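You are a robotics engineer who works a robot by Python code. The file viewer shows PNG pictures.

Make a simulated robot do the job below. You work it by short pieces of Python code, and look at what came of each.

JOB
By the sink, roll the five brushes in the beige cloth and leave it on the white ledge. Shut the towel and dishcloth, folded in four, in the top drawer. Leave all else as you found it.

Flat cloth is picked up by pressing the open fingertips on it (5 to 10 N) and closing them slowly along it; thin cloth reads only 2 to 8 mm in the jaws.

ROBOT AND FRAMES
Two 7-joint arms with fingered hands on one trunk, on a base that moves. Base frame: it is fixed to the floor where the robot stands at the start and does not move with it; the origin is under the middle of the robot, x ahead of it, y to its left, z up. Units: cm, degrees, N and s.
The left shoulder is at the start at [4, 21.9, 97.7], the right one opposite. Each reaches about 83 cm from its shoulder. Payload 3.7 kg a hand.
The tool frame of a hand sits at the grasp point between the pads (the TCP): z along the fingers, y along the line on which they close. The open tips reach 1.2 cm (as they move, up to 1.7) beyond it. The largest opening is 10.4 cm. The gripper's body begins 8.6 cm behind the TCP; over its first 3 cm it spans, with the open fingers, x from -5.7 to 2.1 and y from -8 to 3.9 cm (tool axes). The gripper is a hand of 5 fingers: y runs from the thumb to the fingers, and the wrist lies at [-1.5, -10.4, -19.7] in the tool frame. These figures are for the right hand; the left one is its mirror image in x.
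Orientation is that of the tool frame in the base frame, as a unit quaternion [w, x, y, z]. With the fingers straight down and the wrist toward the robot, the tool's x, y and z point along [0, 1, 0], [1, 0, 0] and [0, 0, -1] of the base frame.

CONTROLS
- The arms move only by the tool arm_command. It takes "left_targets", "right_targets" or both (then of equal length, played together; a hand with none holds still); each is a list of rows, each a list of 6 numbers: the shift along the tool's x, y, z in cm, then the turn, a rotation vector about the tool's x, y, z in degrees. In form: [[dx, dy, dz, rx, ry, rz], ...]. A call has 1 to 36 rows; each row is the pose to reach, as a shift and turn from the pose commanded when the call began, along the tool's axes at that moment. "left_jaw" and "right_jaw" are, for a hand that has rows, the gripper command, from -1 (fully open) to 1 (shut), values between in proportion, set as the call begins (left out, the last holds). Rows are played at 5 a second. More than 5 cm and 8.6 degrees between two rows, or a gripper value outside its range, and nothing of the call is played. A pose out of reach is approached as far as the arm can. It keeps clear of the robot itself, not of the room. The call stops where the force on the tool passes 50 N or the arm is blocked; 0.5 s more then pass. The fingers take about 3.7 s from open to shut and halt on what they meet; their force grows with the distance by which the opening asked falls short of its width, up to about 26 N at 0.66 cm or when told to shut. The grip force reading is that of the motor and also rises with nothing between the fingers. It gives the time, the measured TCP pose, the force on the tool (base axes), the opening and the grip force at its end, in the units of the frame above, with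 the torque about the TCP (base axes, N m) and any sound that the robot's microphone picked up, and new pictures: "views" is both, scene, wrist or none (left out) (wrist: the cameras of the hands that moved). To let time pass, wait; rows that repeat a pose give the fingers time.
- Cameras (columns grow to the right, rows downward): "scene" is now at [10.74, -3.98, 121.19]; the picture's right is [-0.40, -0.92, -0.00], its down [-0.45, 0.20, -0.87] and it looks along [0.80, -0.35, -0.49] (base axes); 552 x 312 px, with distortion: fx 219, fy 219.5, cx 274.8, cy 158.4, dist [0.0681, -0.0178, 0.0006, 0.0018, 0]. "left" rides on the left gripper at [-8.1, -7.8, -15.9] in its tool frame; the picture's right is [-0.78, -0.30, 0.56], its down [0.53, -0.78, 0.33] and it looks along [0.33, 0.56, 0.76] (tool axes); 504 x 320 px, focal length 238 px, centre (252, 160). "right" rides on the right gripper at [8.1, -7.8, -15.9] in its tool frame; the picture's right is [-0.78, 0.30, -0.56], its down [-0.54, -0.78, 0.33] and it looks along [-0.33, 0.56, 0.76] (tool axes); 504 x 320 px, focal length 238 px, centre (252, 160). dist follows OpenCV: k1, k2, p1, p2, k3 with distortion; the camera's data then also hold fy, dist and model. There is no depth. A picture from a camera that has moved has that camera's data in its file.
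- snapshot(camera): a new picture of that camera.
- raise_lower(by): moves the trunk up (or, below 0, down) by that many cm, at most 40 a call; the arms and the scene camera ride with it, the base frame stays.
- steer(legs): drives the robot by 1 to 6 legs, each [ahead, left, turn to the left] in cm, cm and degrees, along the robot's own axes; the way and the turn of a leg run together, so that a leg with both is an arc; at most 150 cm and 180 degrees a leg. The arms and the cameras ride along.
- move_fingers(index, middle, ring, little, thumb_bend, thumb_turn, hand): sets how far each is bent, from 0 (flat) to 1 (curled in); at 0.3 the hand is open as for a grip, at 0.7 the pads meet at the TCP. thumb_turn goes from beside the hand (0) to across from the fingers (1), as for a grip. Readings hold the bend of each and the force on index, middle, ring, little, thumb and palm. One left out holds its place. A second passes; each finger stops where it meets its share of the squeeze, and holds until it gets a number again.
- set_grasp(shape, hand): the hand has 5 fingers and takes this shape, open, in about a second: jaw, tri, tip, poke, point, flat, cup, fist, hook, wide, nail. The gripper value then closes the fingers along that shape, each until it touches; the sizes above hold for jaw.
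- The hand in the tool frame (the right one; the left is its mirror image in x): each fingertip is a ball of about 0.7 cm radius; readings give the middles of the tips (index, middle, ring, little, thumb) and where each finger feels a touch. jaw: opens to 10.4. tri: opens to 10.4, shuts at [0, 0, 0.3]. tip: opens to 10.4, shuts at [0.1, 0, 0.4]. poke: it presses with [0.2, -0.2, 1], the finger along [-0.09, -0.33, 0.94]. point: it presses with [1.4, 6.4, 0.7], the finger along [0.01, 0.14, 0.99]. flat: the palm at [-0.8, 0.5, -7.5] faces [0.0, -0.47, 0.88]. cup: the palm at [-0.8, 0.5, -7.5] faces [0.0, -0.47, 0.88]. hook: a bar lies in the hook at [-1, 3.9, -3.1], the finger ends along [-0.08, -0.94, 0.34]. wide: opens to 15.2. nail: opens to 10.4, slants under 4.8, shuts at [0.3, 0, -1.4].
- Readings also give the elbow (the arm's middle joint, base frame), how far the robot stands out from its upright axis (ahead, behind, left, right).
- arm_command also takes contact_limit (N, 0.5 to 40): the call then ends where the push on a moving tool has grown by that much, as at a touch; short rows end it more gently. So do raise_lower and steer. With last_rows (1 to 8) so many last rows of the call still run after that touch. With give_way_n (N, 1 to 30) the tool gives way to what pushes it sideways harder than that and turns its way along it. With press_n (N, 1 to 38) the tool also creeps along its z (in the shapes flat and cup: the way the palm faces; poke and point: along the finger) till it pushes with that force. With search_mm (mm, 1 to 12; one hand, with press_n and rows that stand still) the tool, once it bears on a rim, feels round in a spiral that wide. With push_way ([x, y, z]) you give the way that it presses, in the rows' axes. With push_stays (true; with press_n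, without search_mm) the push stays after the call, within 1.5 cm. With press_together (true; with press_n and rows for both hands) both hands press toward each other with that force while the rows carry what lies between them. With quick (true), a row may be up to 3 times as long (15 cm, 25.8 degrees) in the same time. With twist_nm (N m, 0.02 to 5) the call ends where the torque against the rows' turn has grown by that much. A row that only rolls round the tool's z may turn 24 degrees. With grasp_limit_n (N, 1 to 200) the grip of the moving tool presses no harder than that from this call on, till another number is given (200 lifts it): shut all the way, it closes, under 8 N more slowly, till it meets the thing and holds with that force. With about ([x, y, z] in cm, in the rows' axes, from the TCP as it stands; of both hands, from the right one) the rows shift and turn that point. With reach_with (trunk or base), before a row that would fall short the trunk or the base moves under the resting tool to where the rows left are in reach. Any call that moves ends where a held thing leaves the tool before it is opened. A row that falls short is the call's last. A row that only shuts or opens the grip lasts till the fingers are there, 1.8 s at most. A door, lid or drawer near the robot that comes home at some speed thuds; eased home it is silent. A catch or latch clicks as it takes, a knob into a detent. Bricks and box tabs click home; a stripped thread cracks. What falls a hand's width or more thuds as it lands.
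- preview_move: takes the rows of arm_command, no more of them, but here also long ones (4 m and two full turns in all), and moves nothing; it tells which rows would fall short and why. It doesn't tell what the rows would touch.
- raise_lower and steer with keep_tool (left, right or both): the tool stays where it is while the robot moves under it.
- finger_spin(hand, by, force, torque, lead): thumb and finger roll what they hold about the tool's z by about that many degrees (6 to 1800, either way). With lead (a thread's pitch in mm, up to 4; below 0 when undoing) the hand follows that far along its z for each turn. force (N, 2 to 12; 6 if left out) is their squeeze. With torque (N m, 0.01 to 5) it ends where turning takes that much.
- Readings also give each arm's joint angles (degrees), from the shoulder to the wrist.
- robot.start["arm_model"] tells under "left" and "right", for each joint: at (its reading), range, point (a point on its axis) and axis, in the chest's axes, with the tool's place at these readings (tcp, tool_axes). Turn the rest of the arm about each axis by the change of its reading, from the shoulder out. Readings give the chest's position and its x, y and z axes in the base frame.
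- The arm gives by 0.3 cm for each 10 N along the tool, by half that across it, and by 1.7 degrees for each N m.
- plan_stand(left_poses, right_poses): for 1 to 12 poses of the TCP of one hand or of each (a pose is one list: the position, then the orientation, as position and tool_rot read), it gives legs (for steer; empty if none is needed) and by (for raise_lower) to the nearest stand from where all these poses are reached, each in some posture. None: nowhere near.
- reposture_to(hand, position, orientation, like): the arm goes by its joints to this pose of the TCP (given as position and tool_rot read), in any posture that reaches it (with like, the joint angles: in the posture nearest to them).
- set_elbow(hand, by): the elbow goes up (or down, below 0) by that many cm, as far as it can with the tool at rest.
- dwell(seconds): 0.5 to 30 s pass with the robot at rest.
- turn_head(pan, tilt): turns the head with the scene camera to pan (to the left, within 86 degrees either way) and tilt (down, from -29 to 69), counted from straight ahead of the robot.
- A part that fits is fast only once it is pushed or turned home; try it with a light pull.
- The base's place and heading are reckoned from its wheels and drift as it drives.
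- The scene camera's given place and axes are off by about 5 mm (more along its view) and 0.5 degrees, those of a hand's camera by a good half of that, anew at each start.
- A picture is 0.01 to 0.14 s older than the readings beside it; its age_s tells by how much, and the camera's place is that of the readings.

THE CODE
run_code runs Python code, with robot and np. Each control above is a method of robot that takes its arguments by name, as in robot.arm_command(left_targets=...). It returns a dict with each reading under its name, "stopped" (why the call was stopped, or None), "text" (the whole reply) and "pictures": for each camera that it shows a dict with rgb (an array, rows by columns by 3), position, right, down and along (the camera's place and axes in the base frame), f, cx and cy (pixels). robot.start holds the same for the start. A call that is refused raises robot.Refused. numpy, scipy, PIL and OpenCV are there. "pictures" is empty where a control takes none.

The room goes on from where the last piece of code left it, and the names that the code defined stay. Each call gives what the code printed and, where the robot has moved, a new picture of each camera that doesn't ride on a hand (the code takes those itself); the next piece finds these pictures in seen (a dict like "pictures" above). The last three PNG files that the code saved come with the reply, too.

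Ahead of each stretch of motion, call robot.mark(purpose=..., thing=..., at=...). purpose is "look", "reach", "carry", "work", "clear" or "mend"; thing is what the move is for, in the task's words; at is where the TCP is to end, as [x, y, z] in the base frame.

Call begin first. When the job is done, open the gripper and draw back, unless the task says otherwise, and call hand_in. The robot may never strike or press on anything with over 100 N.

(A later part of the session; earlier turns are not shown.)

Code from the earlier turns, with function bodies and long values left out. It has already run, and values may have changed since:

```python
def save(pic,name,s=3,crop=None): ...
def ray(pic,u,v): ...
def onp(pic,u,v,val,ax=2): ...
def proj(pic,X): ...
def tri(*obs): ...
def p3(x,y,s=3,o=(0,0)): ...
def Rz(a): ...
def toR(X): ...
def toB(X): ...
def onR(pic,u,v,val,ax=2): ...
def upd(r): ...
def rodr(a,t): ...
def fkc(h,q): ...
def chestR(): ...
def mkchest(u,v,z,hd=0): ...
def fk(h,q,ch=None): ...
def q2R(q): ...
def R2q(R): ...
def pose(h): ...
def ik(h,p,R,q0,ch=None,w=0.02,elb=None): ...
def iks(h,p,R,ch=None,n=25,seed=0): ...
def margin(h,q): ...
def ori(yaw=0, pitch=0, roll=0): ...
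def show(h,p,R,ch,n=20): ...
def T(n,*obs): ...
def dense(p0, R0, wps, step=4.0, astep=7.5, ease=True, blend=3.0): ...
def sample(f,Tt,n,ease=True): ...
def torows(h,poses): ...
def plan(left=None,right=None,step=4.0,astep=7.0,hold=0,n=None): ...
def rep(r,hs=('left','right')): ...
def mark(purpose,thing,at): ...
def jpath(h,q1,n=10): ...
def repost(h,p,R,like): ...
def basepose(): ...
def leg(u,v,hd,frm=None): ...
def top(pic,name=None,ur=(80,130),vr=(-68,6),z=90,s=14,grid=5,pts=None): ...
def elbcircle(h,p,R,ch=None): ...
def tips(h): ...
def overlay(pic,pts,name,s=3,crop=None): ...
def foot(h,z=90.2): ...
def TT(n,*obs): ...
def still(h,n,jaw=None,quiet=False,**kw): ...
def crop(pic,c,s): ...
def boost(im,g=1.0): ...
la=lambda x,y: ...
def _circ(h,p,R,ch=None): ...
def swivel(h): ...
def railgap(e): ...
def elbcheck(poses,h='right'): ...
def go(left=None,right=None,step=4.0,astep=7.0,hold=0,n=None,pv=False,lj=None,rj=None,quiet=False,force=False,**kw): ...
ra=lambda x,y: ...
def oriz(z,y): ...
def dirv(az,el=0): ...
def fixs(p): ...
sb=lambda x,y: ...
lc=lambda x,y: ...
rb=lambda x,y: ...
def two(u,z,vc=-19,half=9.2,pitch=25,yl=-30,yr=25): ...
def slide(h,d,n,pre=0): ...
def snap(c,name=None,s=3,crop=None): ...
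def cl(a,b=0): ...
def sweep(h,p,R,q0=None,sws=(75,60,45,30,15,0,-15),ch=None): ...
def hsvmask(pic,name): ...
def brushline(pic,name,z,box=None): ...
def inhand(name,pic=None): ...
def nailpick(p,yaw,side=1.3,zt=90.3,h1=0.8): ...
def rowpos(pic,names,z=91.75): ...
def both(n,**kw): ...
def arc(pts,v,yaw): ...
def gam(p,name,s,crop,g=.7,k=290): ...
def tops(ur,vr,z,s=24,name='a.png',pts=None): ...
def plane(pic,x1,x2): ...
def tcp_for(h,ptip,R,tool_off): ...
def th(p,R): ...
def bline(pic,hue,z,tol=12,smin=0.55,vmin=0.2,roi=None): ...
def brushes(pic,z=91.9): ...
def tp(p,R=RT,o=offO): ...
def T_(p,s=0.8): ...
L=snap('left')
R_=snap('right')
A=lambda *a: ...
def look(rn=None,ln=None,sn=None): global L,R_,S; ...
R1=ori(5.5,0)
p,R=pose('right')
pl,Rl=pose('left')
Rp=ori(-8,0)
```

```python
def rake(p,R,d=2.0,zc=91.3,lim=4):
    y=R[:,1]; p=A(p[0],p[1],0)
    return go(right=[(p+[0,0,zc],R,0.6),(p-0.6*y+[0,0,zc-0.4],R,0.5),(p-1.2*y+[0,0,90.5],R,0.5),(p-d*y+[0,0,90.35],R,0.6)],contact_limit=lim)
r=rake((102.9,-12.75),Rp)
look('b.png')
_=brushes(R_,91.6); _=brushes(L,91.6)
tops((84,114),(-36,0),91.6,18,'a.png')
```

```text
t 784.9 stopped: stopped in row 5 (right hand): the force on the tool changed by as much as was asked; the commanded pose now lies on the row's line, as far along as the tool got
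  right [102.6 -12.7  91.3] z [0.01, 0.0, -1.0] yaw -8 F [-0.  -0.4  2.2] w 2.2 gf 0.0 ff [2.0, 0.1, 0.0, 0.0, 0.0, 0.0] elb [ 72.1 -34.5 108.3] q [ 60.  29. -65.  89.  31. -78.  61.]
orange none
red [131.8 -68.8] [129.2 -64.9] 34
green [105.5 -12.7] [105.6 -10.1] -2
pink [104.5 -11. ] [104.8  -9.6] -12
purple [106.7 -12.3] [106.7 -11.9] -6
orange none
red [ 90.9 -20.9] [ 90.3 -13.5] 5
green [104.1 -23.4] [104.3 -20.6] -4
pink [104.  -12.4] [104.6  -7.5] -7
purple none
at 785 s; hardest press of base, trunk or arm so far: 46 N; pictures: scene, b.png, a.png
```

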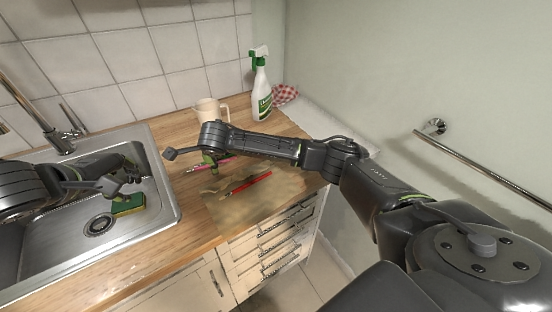

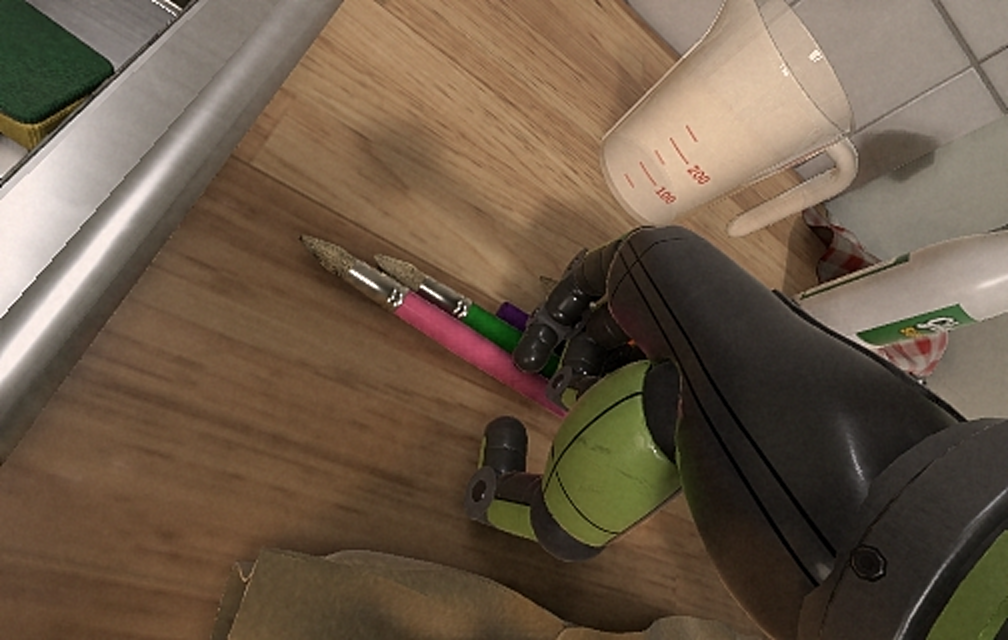

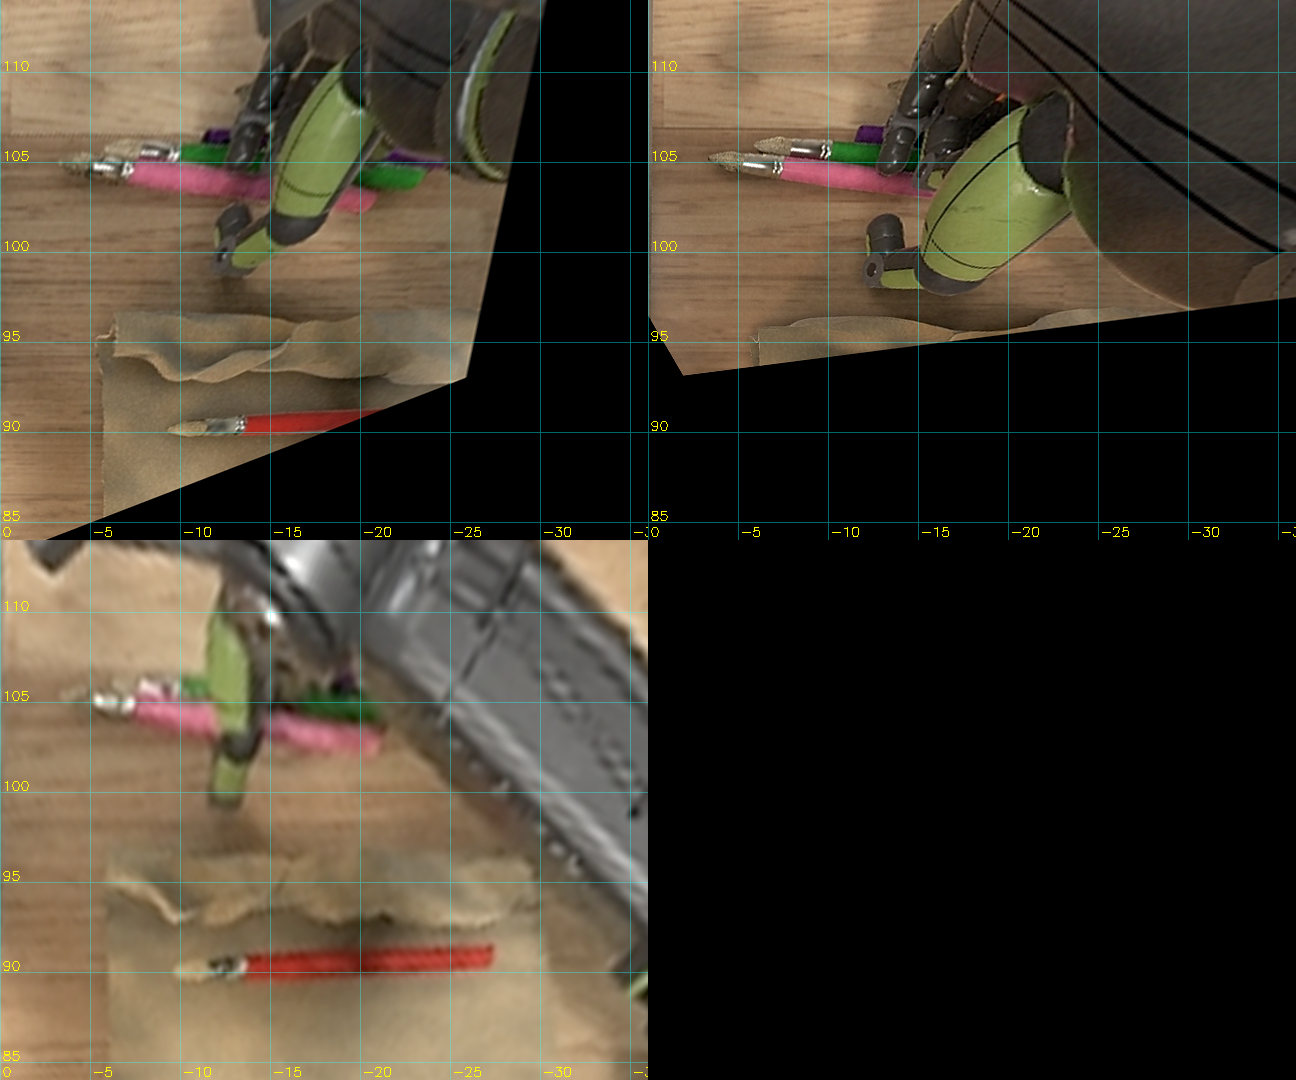

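```python
mark('work','pink brush',(100.6,-12.4,91.2))
p,R=pose('right'); y=R[:,1]; y=A(y[0],y[1],0)
r=go(right=[(A(p[0],p[1],91.25)-1.1*y,Rp,0.4),(A(p[0],p[1],91.05)-2.0*y,Rp,0.4),(A(p[0],p[1],91.7)-1.9*y,Rp,0.7),(A(p[0],p[1],91.7)-0.1*y,Rp,1.0)],contact_limit=8)
print(tips('right'))
look('b.png')
_=brushes(R_,91.6); _=brushes(L,91.6)
tops((84,114),(-36,0),91.6,18,'a.png')
```

```text
t 787.3 stopped: None
  right [102.5 -12.7  91.5] z [-0.01, 0.01, -1.0] yaw -8 F [-0.5 -0.1 -0.1] w 2.24 gf 0.1 ff [0.0, 0.0, 0.0, 0.0, 0.0, 0.0] elb [ 72.2 -34.4 108.3] q [ 60.  29. -64.  88.  32. -79.  60.]
[[104.4 -12.7  92.9]
 [102.  -13.4  96.2]
 [101.5 -15.1  97. ]
 [101.2 -16.3  97.7]
 [100.7 -12.1  93.1]]
orange none
red [131.7 -68.5] [128.9 -64.6] 35
green [105.5 -12.8] [105.5 -10.1] 0
pink [104.2 -12.3] [104.5 -11.1] -12
purple [106.8 -12.8] [106.6 -11.8] 10
orange none
red [ 91. -21.] [ 90.3 -13.5] 5
green [104.1 -23.4] [104.2 -20.3] -2
pink [103.8 -12.5] [104.5  -7.5] -8
purple [105.3 -24.2] [105.5 -22. ] -5
at 787 s; hardest press of base, trunk or arm so far: 46 N; pictures: scene, b.png, a.png
```

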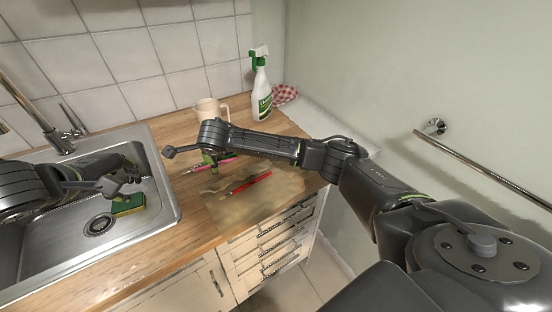

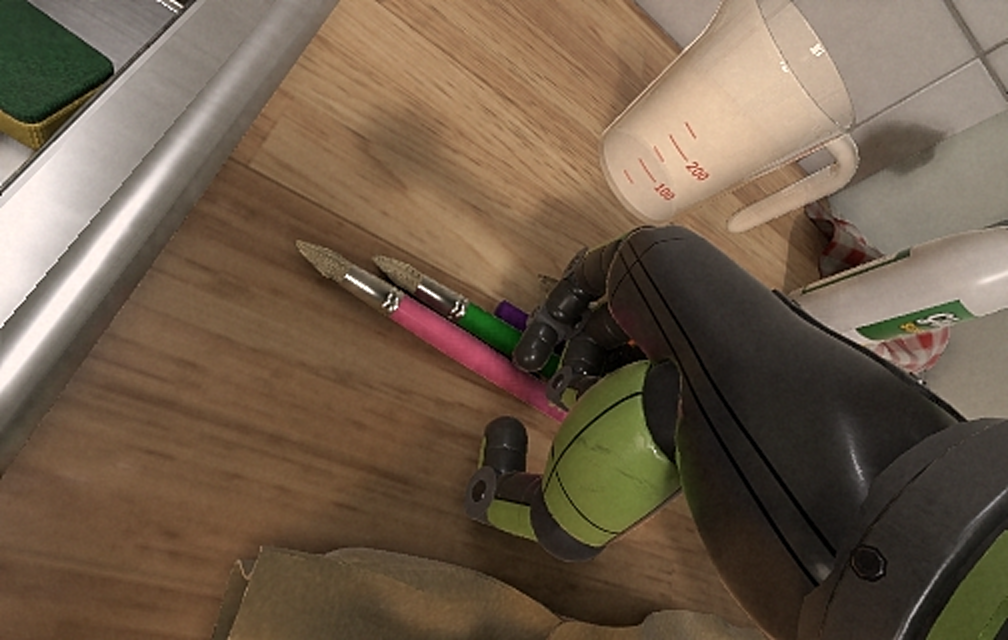

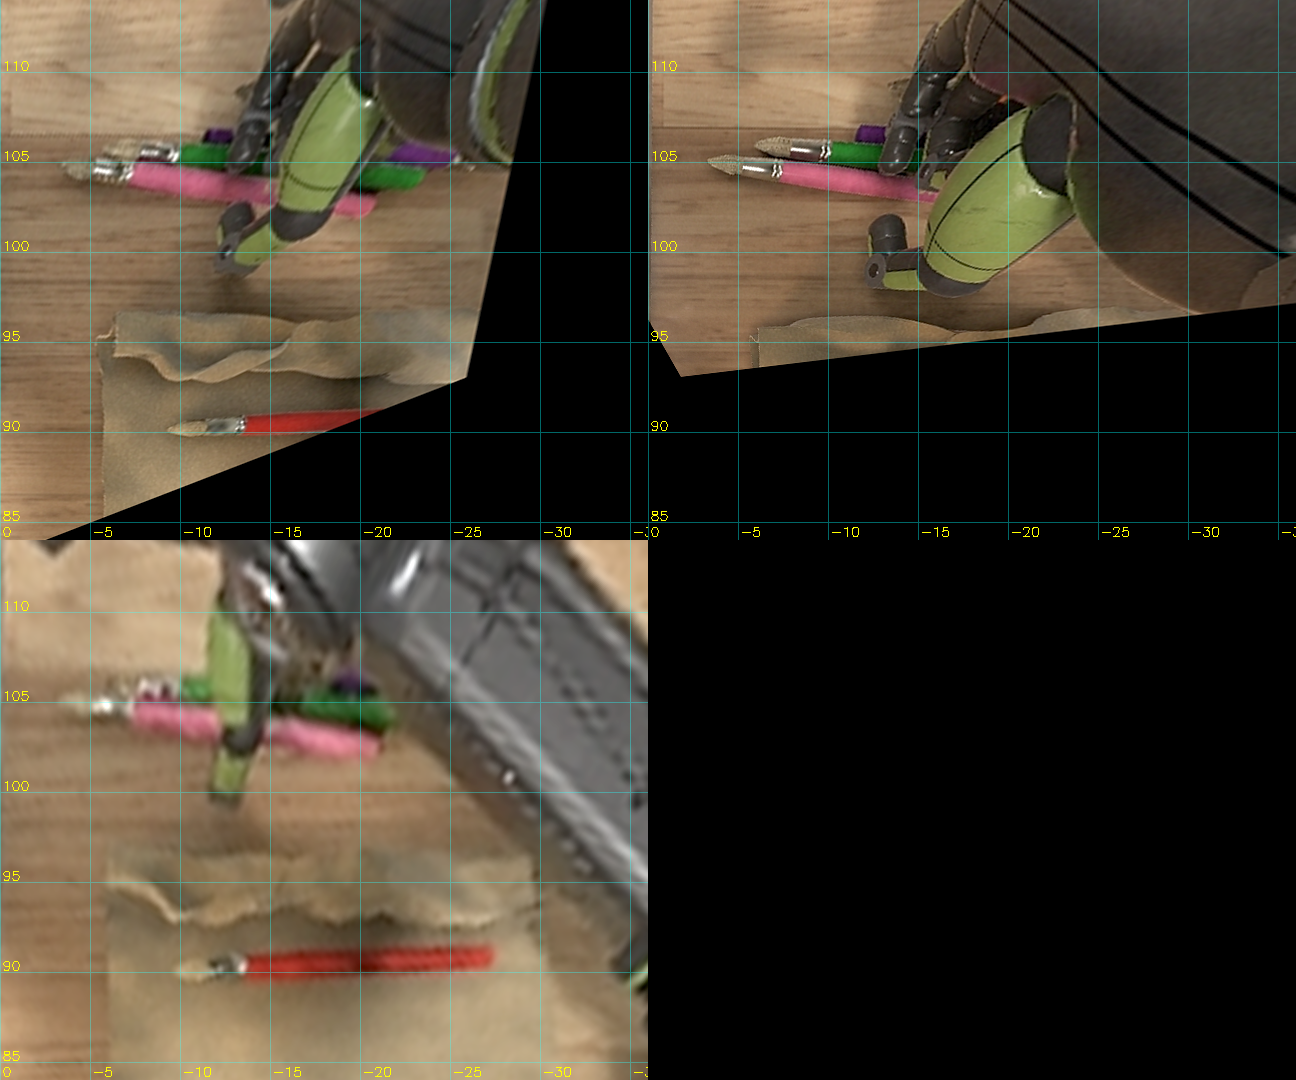

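```python
y=Rp[:,1]; x=Rp[:,0]; p0=A(102.8,-12.75,0)
r=go(right=[(p0+[0,0,91.25],Rp,0.6),(p0-2.0*x-0.35*y+[0,0,90.85],Rp,0.6),(p0-3.2*x-1.0*y+[0,0,90.5],Rp,0.6),(p0-3.4*x-1.9*y+[0,0,90.35],Rp,0.6)],contact_limit=8)
print(tips('right'))
look('b.png')
_=brushes(R_,91.6); _=brushes(L,91.6)
tops((84,114),(-36,0),91.6,18,'a.png')
```

```text
t 789.8 stopped: None
  right [100.5 -15.8  90.3] z [0.01, -0.0, -1.0] yaw -8 F [-0.3  0.3  0. ] w 2.24 gf 0.0 ff [0.0, 0.0, 0.1, 0.1, 0.0, 0.0] elb [ 69.9 -37.5 107.7] q [ 56.  35. -64.  95.  31. -78.  61.]
[[102.3 -15.9  91.7]
 [ 99.9 -16.5  95. ]
 [ 99.3 -18.2  95.9]
 [ 99.1 -19.4  96.6]
 [ 98.6 -15.3  91.8]]
orange [ 93. -17.] [ 92.9 -16.8] 8
red [132.3 -68.5] [129.7 -64.9] 36
green [105.4 -16.4] [106.  -10.3] -6
pink [103.1 -12.7] [103.3 -11.9] -10
purple [106.6 -16.7] [107.  -11.9] -5
orange [109.  -17.7] [108.1 -17.1] 59
red [ 91. -21.] [ 90.3 -13.5] 5
green [105.2 -16.1] [105.7 -10.1] -5
pink [101.8 -14.2] [104.9  -8. ] -27
purple [106.4 -16.4] [106.8 -11.7] -5
at 790 s; hardest press of base, trunk or arm so far: 46 N; pictures: scene, b.png, a.png
```

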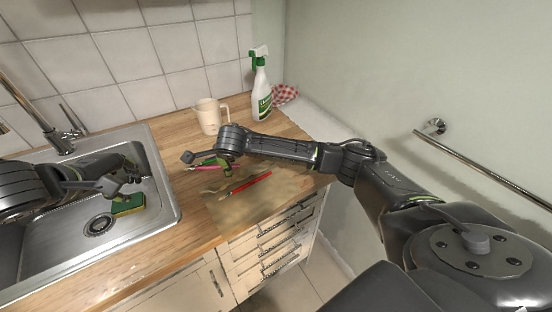

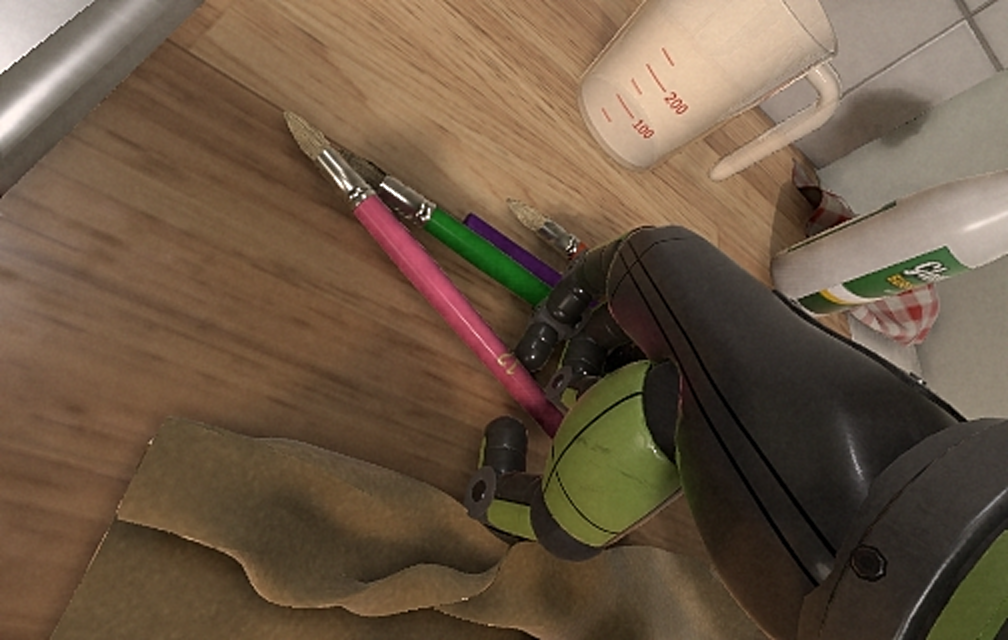

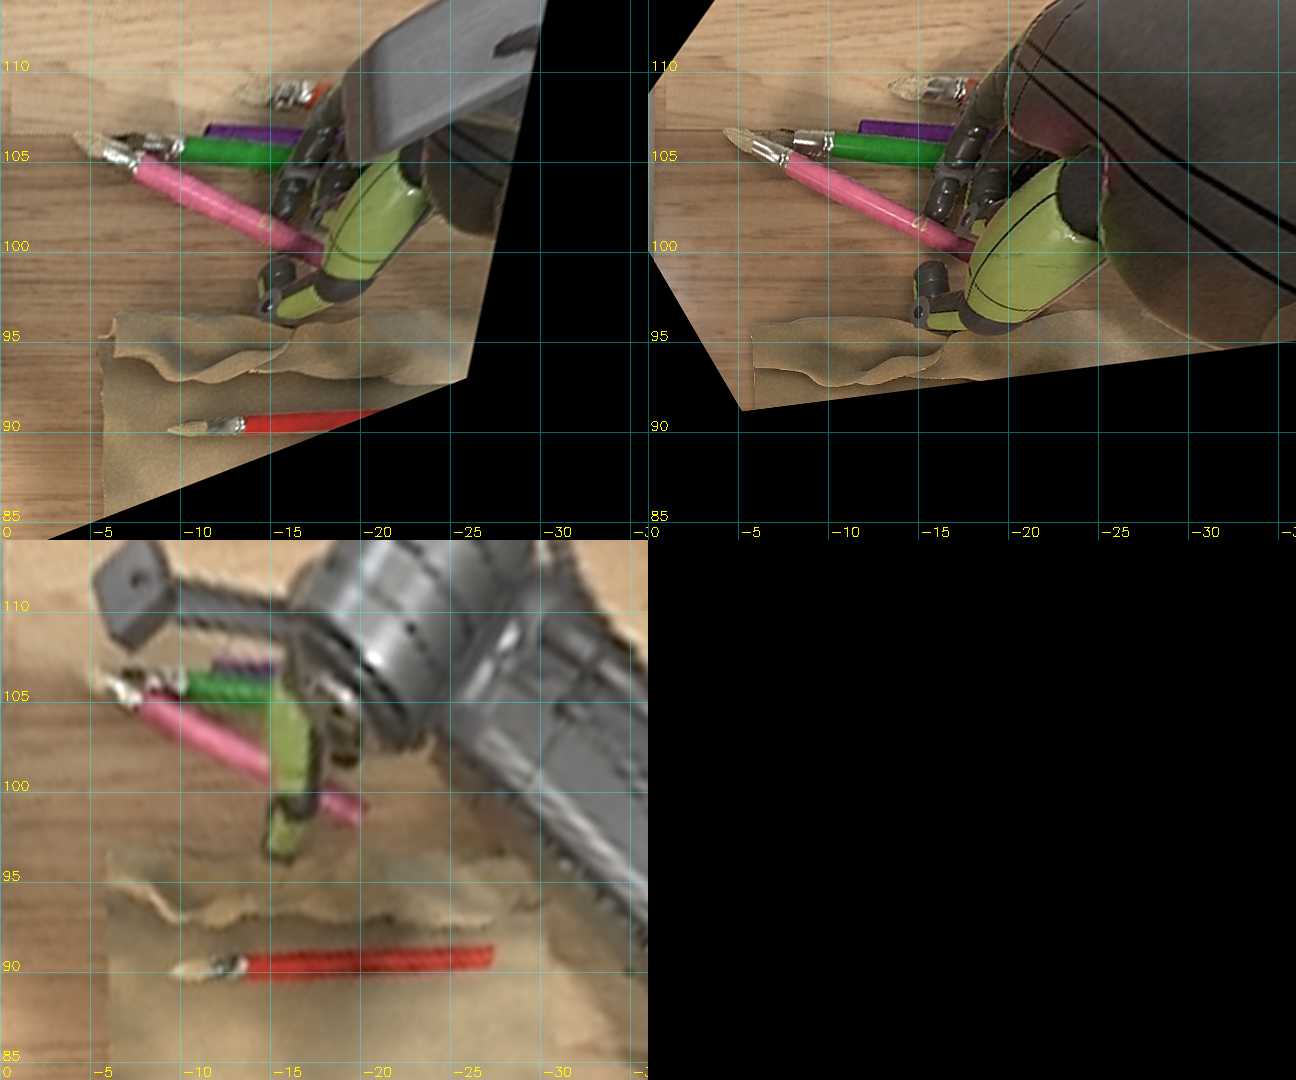

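```python
mark('reach','pink brush',(101.9,-12.6,90.3))
Rp=ori(-20,0)
r=go(right=[(A(101.8,-12.6,90.4),Rp,1.0)],astep=4,contact_limit=4)
def pinch(lift=2.4):
    r=still('right',2,press_n=3,quiet=True)
    r=still('right',5,jaw=1,grasp_limit_n=5,press_n=3)
    p,R=pose('right')
    if r['right']['opening']<0.4 if 'right' in r and isinstance(r['right'],dict) and 'opening' in r['right'] else False: return r
    return go(right=[(p+[0,0,lift],R,0.8)])
mark('carry','pink brush',(89.2,-19,92))
r=pinch()
print(tips('right'))
look('b.png')
_=brushes(R_,94); _=brushes(L,94)
tops((84,114),(-36,0),94,18,'a.png')
```

```text
t 791.9 stopped: None
  right [101.8 -12.5  90.4] z [-0.01, 0.0, -1.0] yaw -20 F [-0.2  0.2  0.4] w 2.26 gf 0.1 ff [0.0, 0.0, 0.1, 0.0, 0.0, 0.0] elb [ 72.5 -32.8 107.3] q [ 59.  26. -65.  88.  26. -87.  72.]
t 795.1 stopped: None
  right [101.8 -12.6  90.3] z [-0.01, 0.0, -1.0] yaw -20 F [0.4 0.1 3. ] w 0.64 gf 4.7 ff [6.1, 0.0, 0.0, 0.0, 4.4, 0.0] elb [ 72.5 -32.7 107.2] q [ 58.  26. -65.  88.  26. -86.  72.]
t 796.3 stopped: None
  right [101.8 -12.6  92.5] z [-0.01, 0.0, -1.0] yaw -20 F [-0.2  0.2  0.1] w 0.6 gf 4.7 ff [3.9, 0.1, 0.0, 0.0, 3.9, 0.0] elb [ 72.9 -32.9 108. ] q [ 60.  26. -64.  89.  27. -89.  71.]
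[[102.7 -12.6  93.8]
 [101.2 -13.2  98.2]
 [100.5 -14.8  98.9]
 [100.  -15.9  99.4]
 [100.6 -12.   94. ]]
orange [106.5  -7. ] [106.5  -7. ] -90
red [129.  -45.7] [128.  -43.9] 26
green [105. -13.] [105.6  -9. ] -9
pink [100.8 -14. ] [102.2 -12. ] -35
purple [105.9 -13.4] [106.4 -10.4] -8
orange none
red [ 90.2 -18.5] [ 89.6 -11.8] 5
green [104. -12.] [104.4  -8.5] -7
pink [102.1 -10.7] [103.3  -7.1] -18
purple [103. -22.] [103.2 -20.7] -9
at 796 s; hardest press of base, trunk or arm so far: 46 N; pictures: scene, b.png, a.png
```

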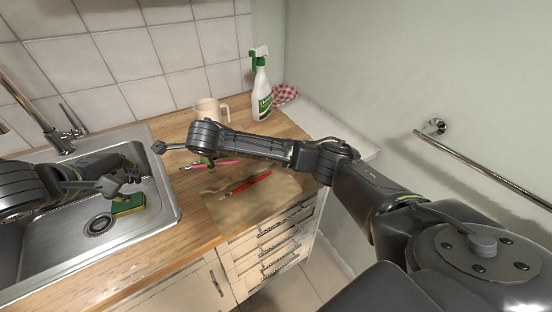

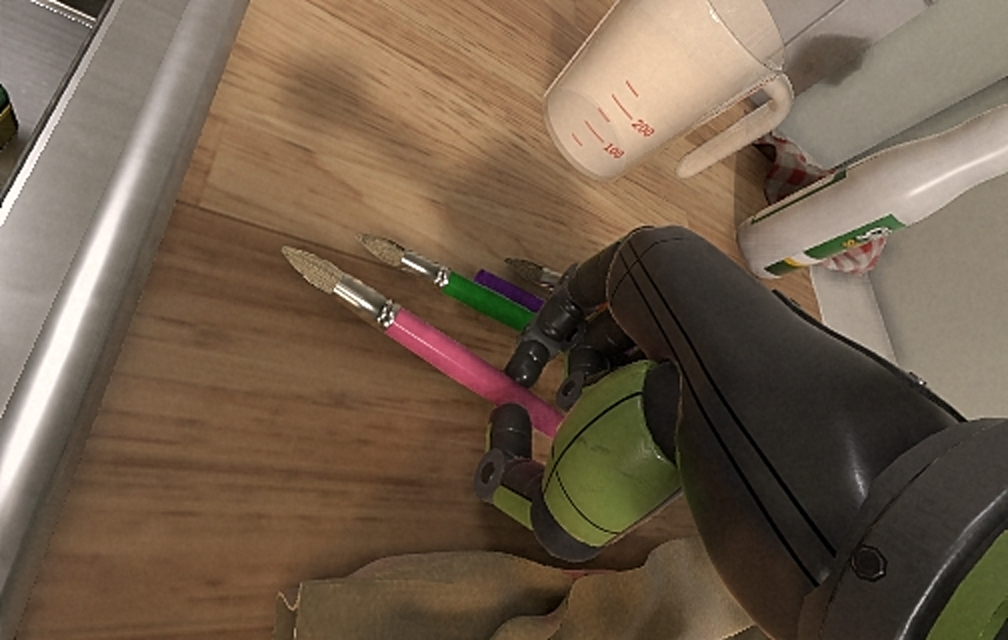

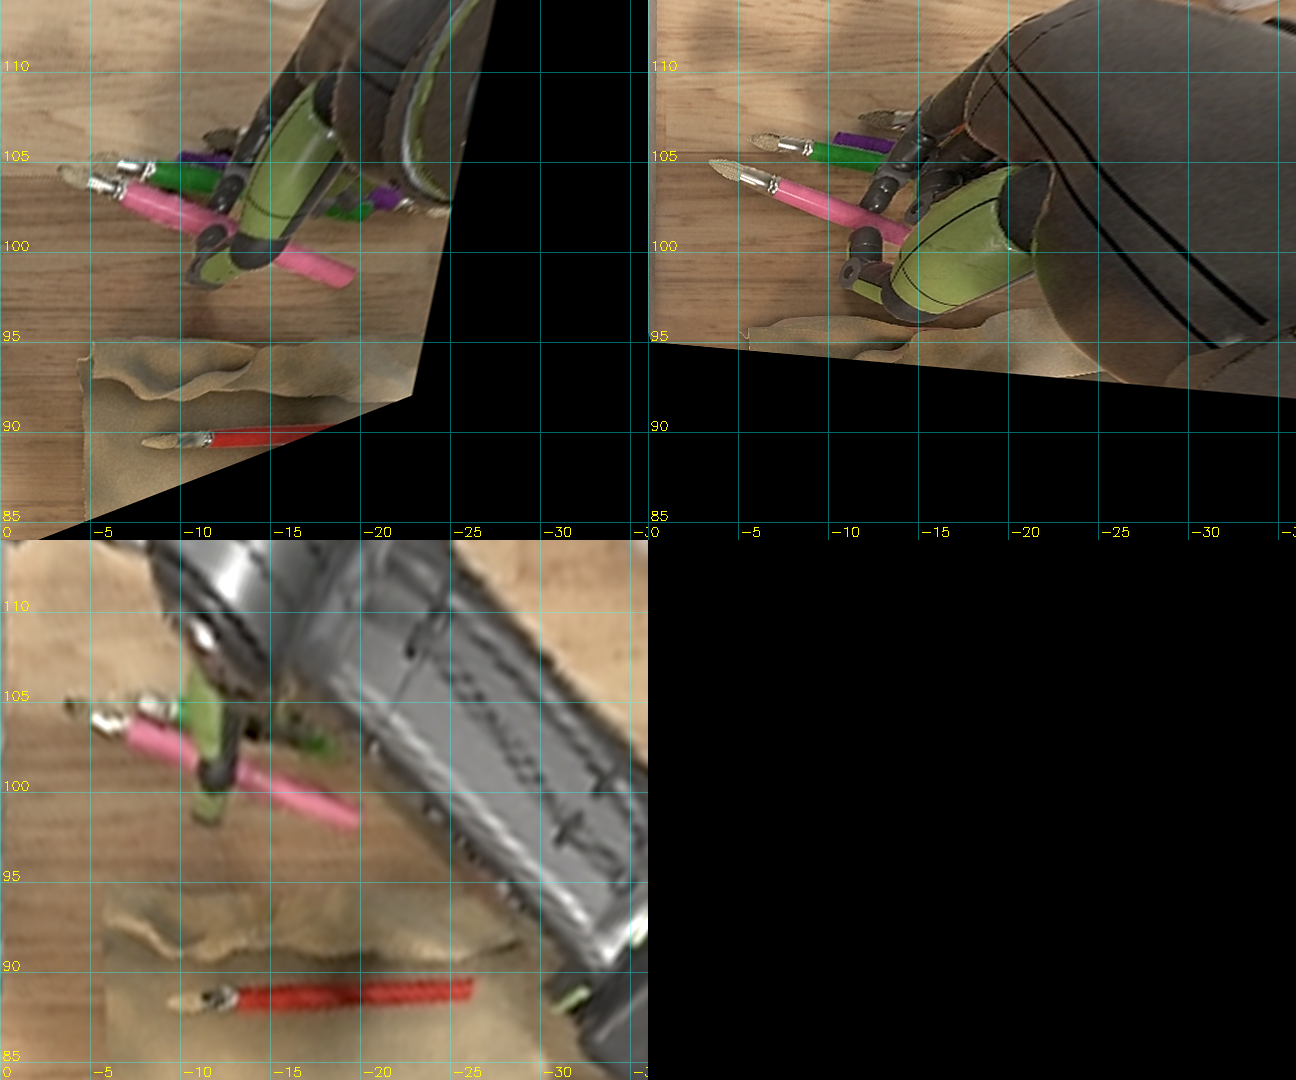

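```python
R1=ori(4.3,0)
mark('carry','pink brush',(88.65,-19.2,91.05))
r=go(right=[(A(100.8,-13.2,94.0),ori(-18,0),1.2),(A(90.5,-18.6,94.0),ori(3,0),2.2),(A(88.65,-19.2,92.5),R1,1.5),(A(88.65,-19.2,91.1),R1,0.7)],astep=5)
look('b.png')
_=brushes(R_,92.2); _=brushes(L,92.2)
tops((78,112),(-36,0),92,18,'a.png')
```

```text
t 799.0 stopped: None
  right [ 88.7 -19.4  91.2] z [0.01, -0.01, -1.0] yaw 4 F [-0.   0.1  2.2] w 0.6 gf 5.0 ff [6.4, 0.1, 0.0, 0.1, 4.3, 0.0] elb [ 61.7 -45.8 109.4] q [ 47.  56. -62. 123.  35. -74.  58.]
orange [107.  -27.2] [108.  -17.3] -5
red [ 90.3 -18.3] [ 89.9 -13.7] 6
green [103.5 -23. ] [106.2 -10.1] -12
pink [ 89.  -20.6] [ 88.9 -18.6] 2
purple [104.9 -24.3] [106.3 -18.2] -13
orange [107.1 -28.2] [108.  -16.6] -4
red [ 90.5 -17.9] [ 90.2 -13.2] 4
green [103.7 -22.5] [106.3  -9.7] -11
pink [ 89.1 -15.5] [ 88.7 -14. ] 13
purple [104.6 -24.4] [106.1 -17.6] -13
at 799 s; hardest press of base, trunk or arm so far: 46 N; pictures: scene, b.png, a.png
```

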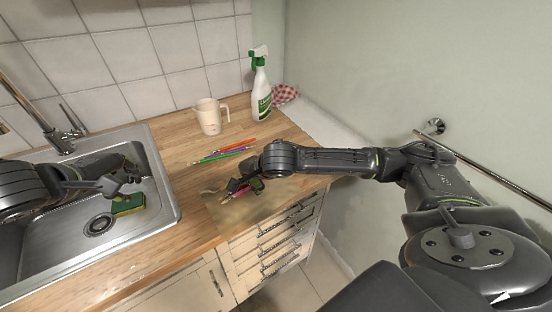

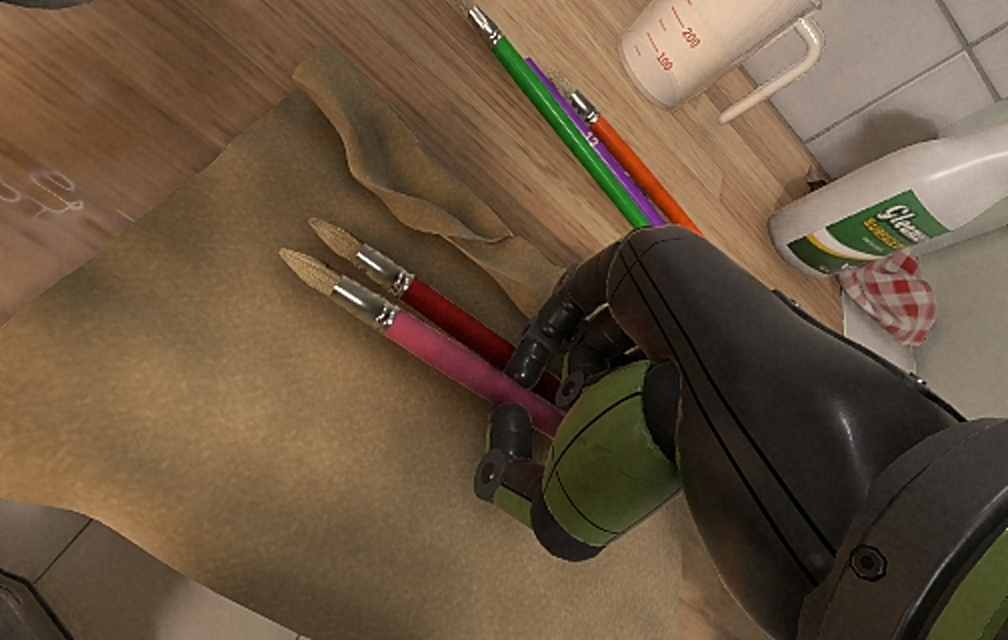

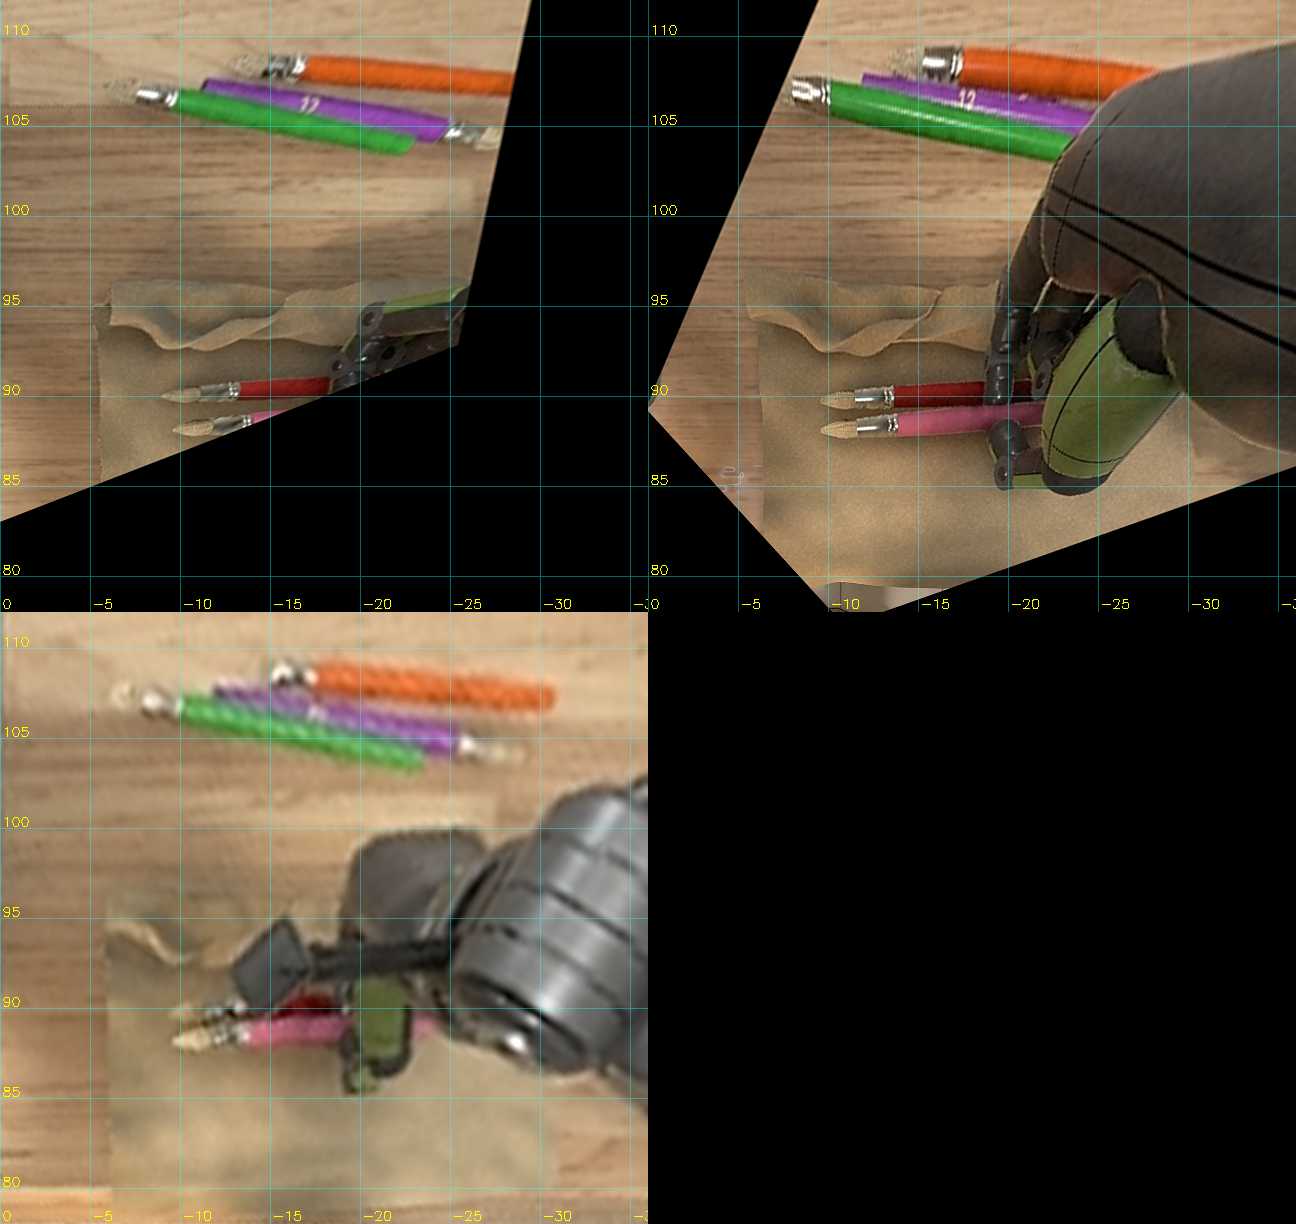

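```python
mark('clear','pink brush',(88.65,-19.2,94))
p,R=pose('right')
r=go(right=[(p+[0,0,0.35],R,0.35)],rj=0.75,hold=1,quiet=True)
Rp=ori(-8,0)
mark('reach','green brush',(106.6,-9.5,92.2))
r=go(right=[(p+[0,0,2.6],R,1.3),(A(94,-17,94.6),ori(0,0),3),(A(104.5,-10.5,94.2),Rp,3),(A(106.6,-9.5,92.2),Rp,1.2)],rj=0.58)
print(tips('right'))
look('b.png')
_=brushes(R_,91.6); _=brushes(L,91.6)
tops((84,114),(-36,0),91.6,18,'a.png')
```

```text
t 803.7 stopped: None
  right [106.7  -9.5  92.2] z [0.0, 0.01, -1.0] yaw -8 F [-0.2  0.2 -0.3] w 2.16 gf 0.1 ff [0.0, 0.1, 0.0, 0.1, 0.0, 0.0] elb [ 74.7 -30.  109.2] q [ 64.  20. -65.  75.  32. -76.  57.]
[[108.5  -9.6  93.6]
 [106.2 -10.3  97.1]
 [105.7 -11.9  97.9]
 [105.2 -13.   98.5]
 [104.8  -9.1  93.7]]
orange none
red [133.7 -53. ] [131.1 -49.3] 35
green [106.5 -12.9] [107.1 -10.3] -14
pink [106.3 -21.5] [106.3 -21.5] -90
purple [107.6 -13.3] [107.8 -11.9] -7
orange [107.7 -28.9] [108.5 -17.1] -4
red [ 91.4 -22.2] [ 90.8 -13.4] 4
green [104.2 -23.2] [106.2 -13.1] -11
pink [ 89.  -15.4] [ 88.7 -13.8] 12
purple [105.1 -25.1] [106.6 -18.3] -12
at 804 s; hardest press of base, trunk or arm so far: 46 N; pictures: scene, b.png, a.png
```

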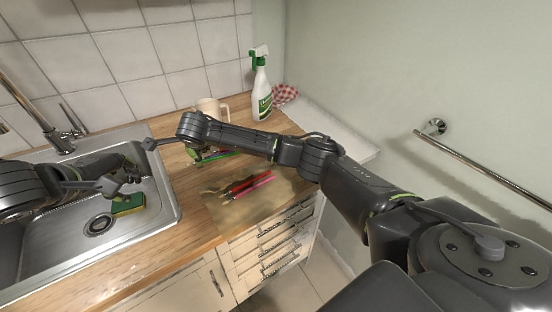

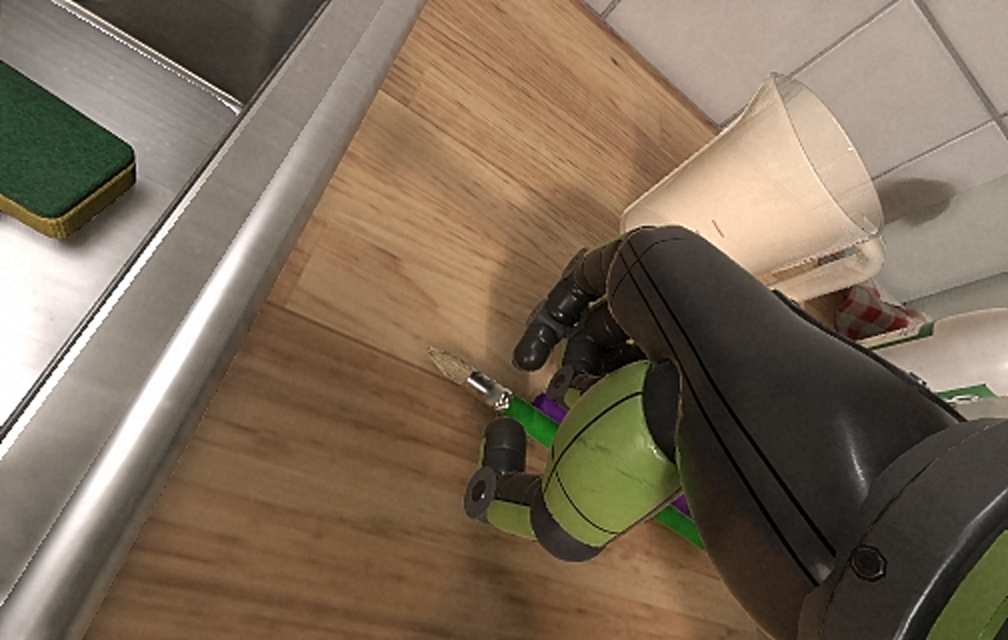

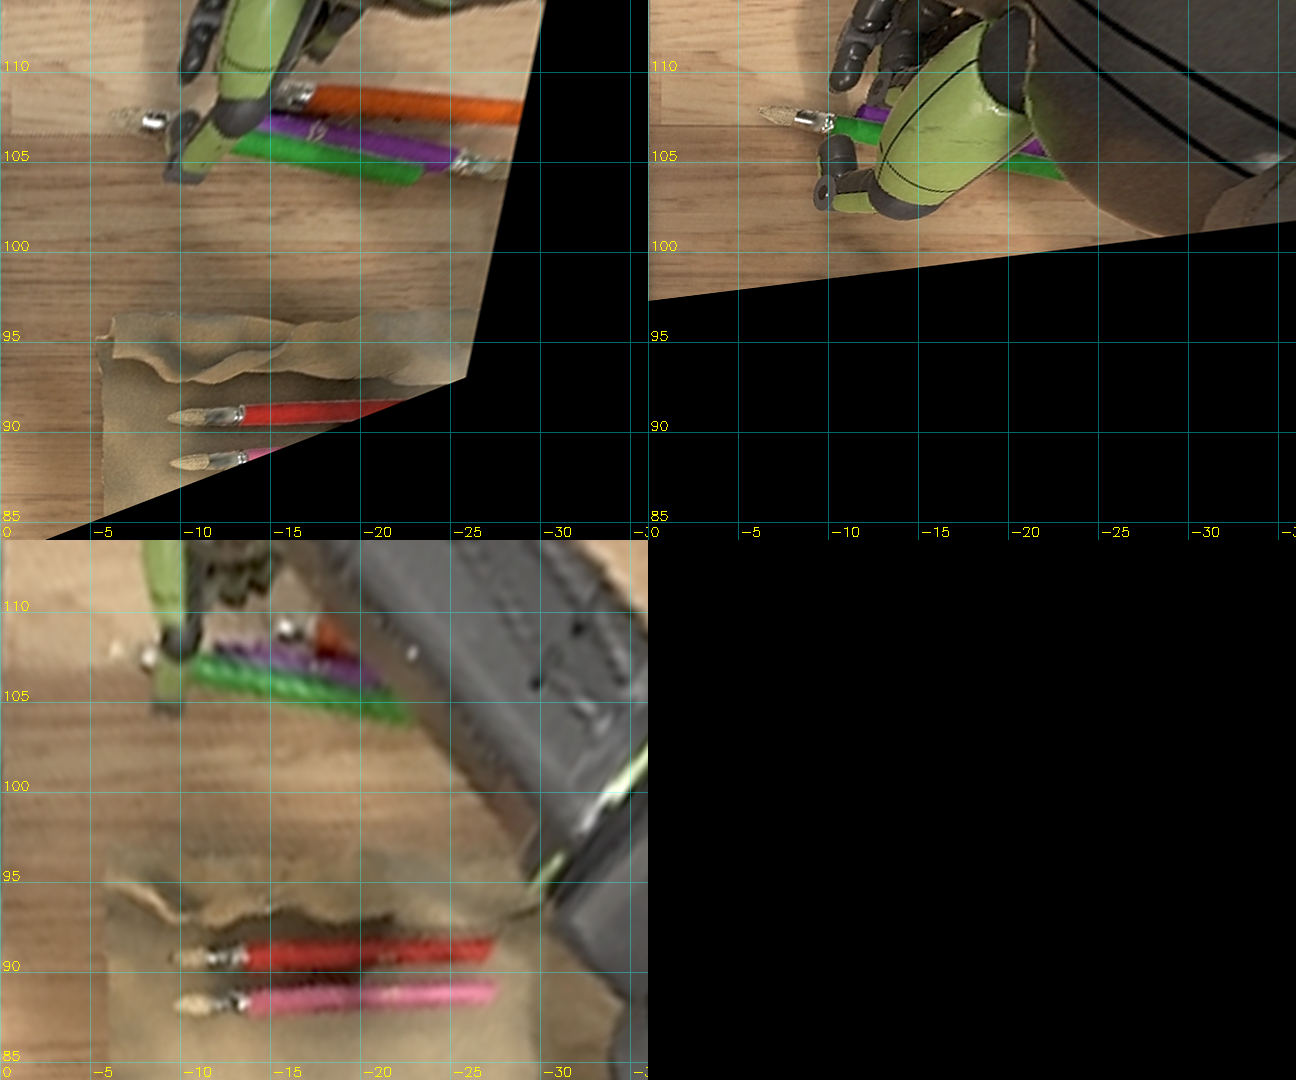

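```python
mark('reach','green brush',(101.6,-15.2,90.4))
Rq=ori(-2,0)
r=go(right=[(A(106.9,-9.5,91.2),Rp,0.8),(A(106.8,-9.5,90.45),Rp,0.6),(A(103.3,-9.8,90.45),ori(-5,0),1.0),(A(102.1,-12.0,90.45),Rq,1.0),(A(101.7,-15.3,90.45),Rq,1.1)],contact_limit=4)
print(tips('right'))
look('b.png')
_=brushes(R_,91.6); _=brushes(L,91.6)
tops((84,114),(-36,0),91.6,18,'a.png')
```

```text
t 808.9 stopped: None
  right [101.7 -15.4  90.5] z [0.0, -0.0, -1.0] yaw -2 F [0.  0.6 0.3] w 2.16 gf 0.1 ff [0.1, 0.1, 0.0, 0.1, 0.1, 0.1] elb [ 70.3 -37.3 108.2] q [ 58.  35. -64.  92.  34. -73.  54.]
[[103.5 -15.2  91.9]
 [101.3 -16.2  95.4]
 [100.9 -17.8  96.2]
 [100.6 -18.9  96.8]
 [ 99.8 -15.1  92. ]]
orange [114.7 -19.7] [114.7 -19.7] -90
red [132.4 -68.7] [129.6 -64.5] 34
green [102.4 -16.6] [101.2 -10.5] 12
pink [106.4 -15.2] [106.7 -13.6] -11
purple [107.1 -15.5] [107.5 -11.9] -7
orange none
red [ 91.5 -22.4] [ 90.8 -13.4] 4
green [102.2 -15.3] [101.1 -10.4] 13
pink [ 88.9 -15.2] [ 88.8 -14. ] 7
purple [106.9 -15.3] [107.3 -11.5] -6
at 809 s; hardest press of base, trunk or arm so far: 46 N; pictures: scene, b.png, a.png
```

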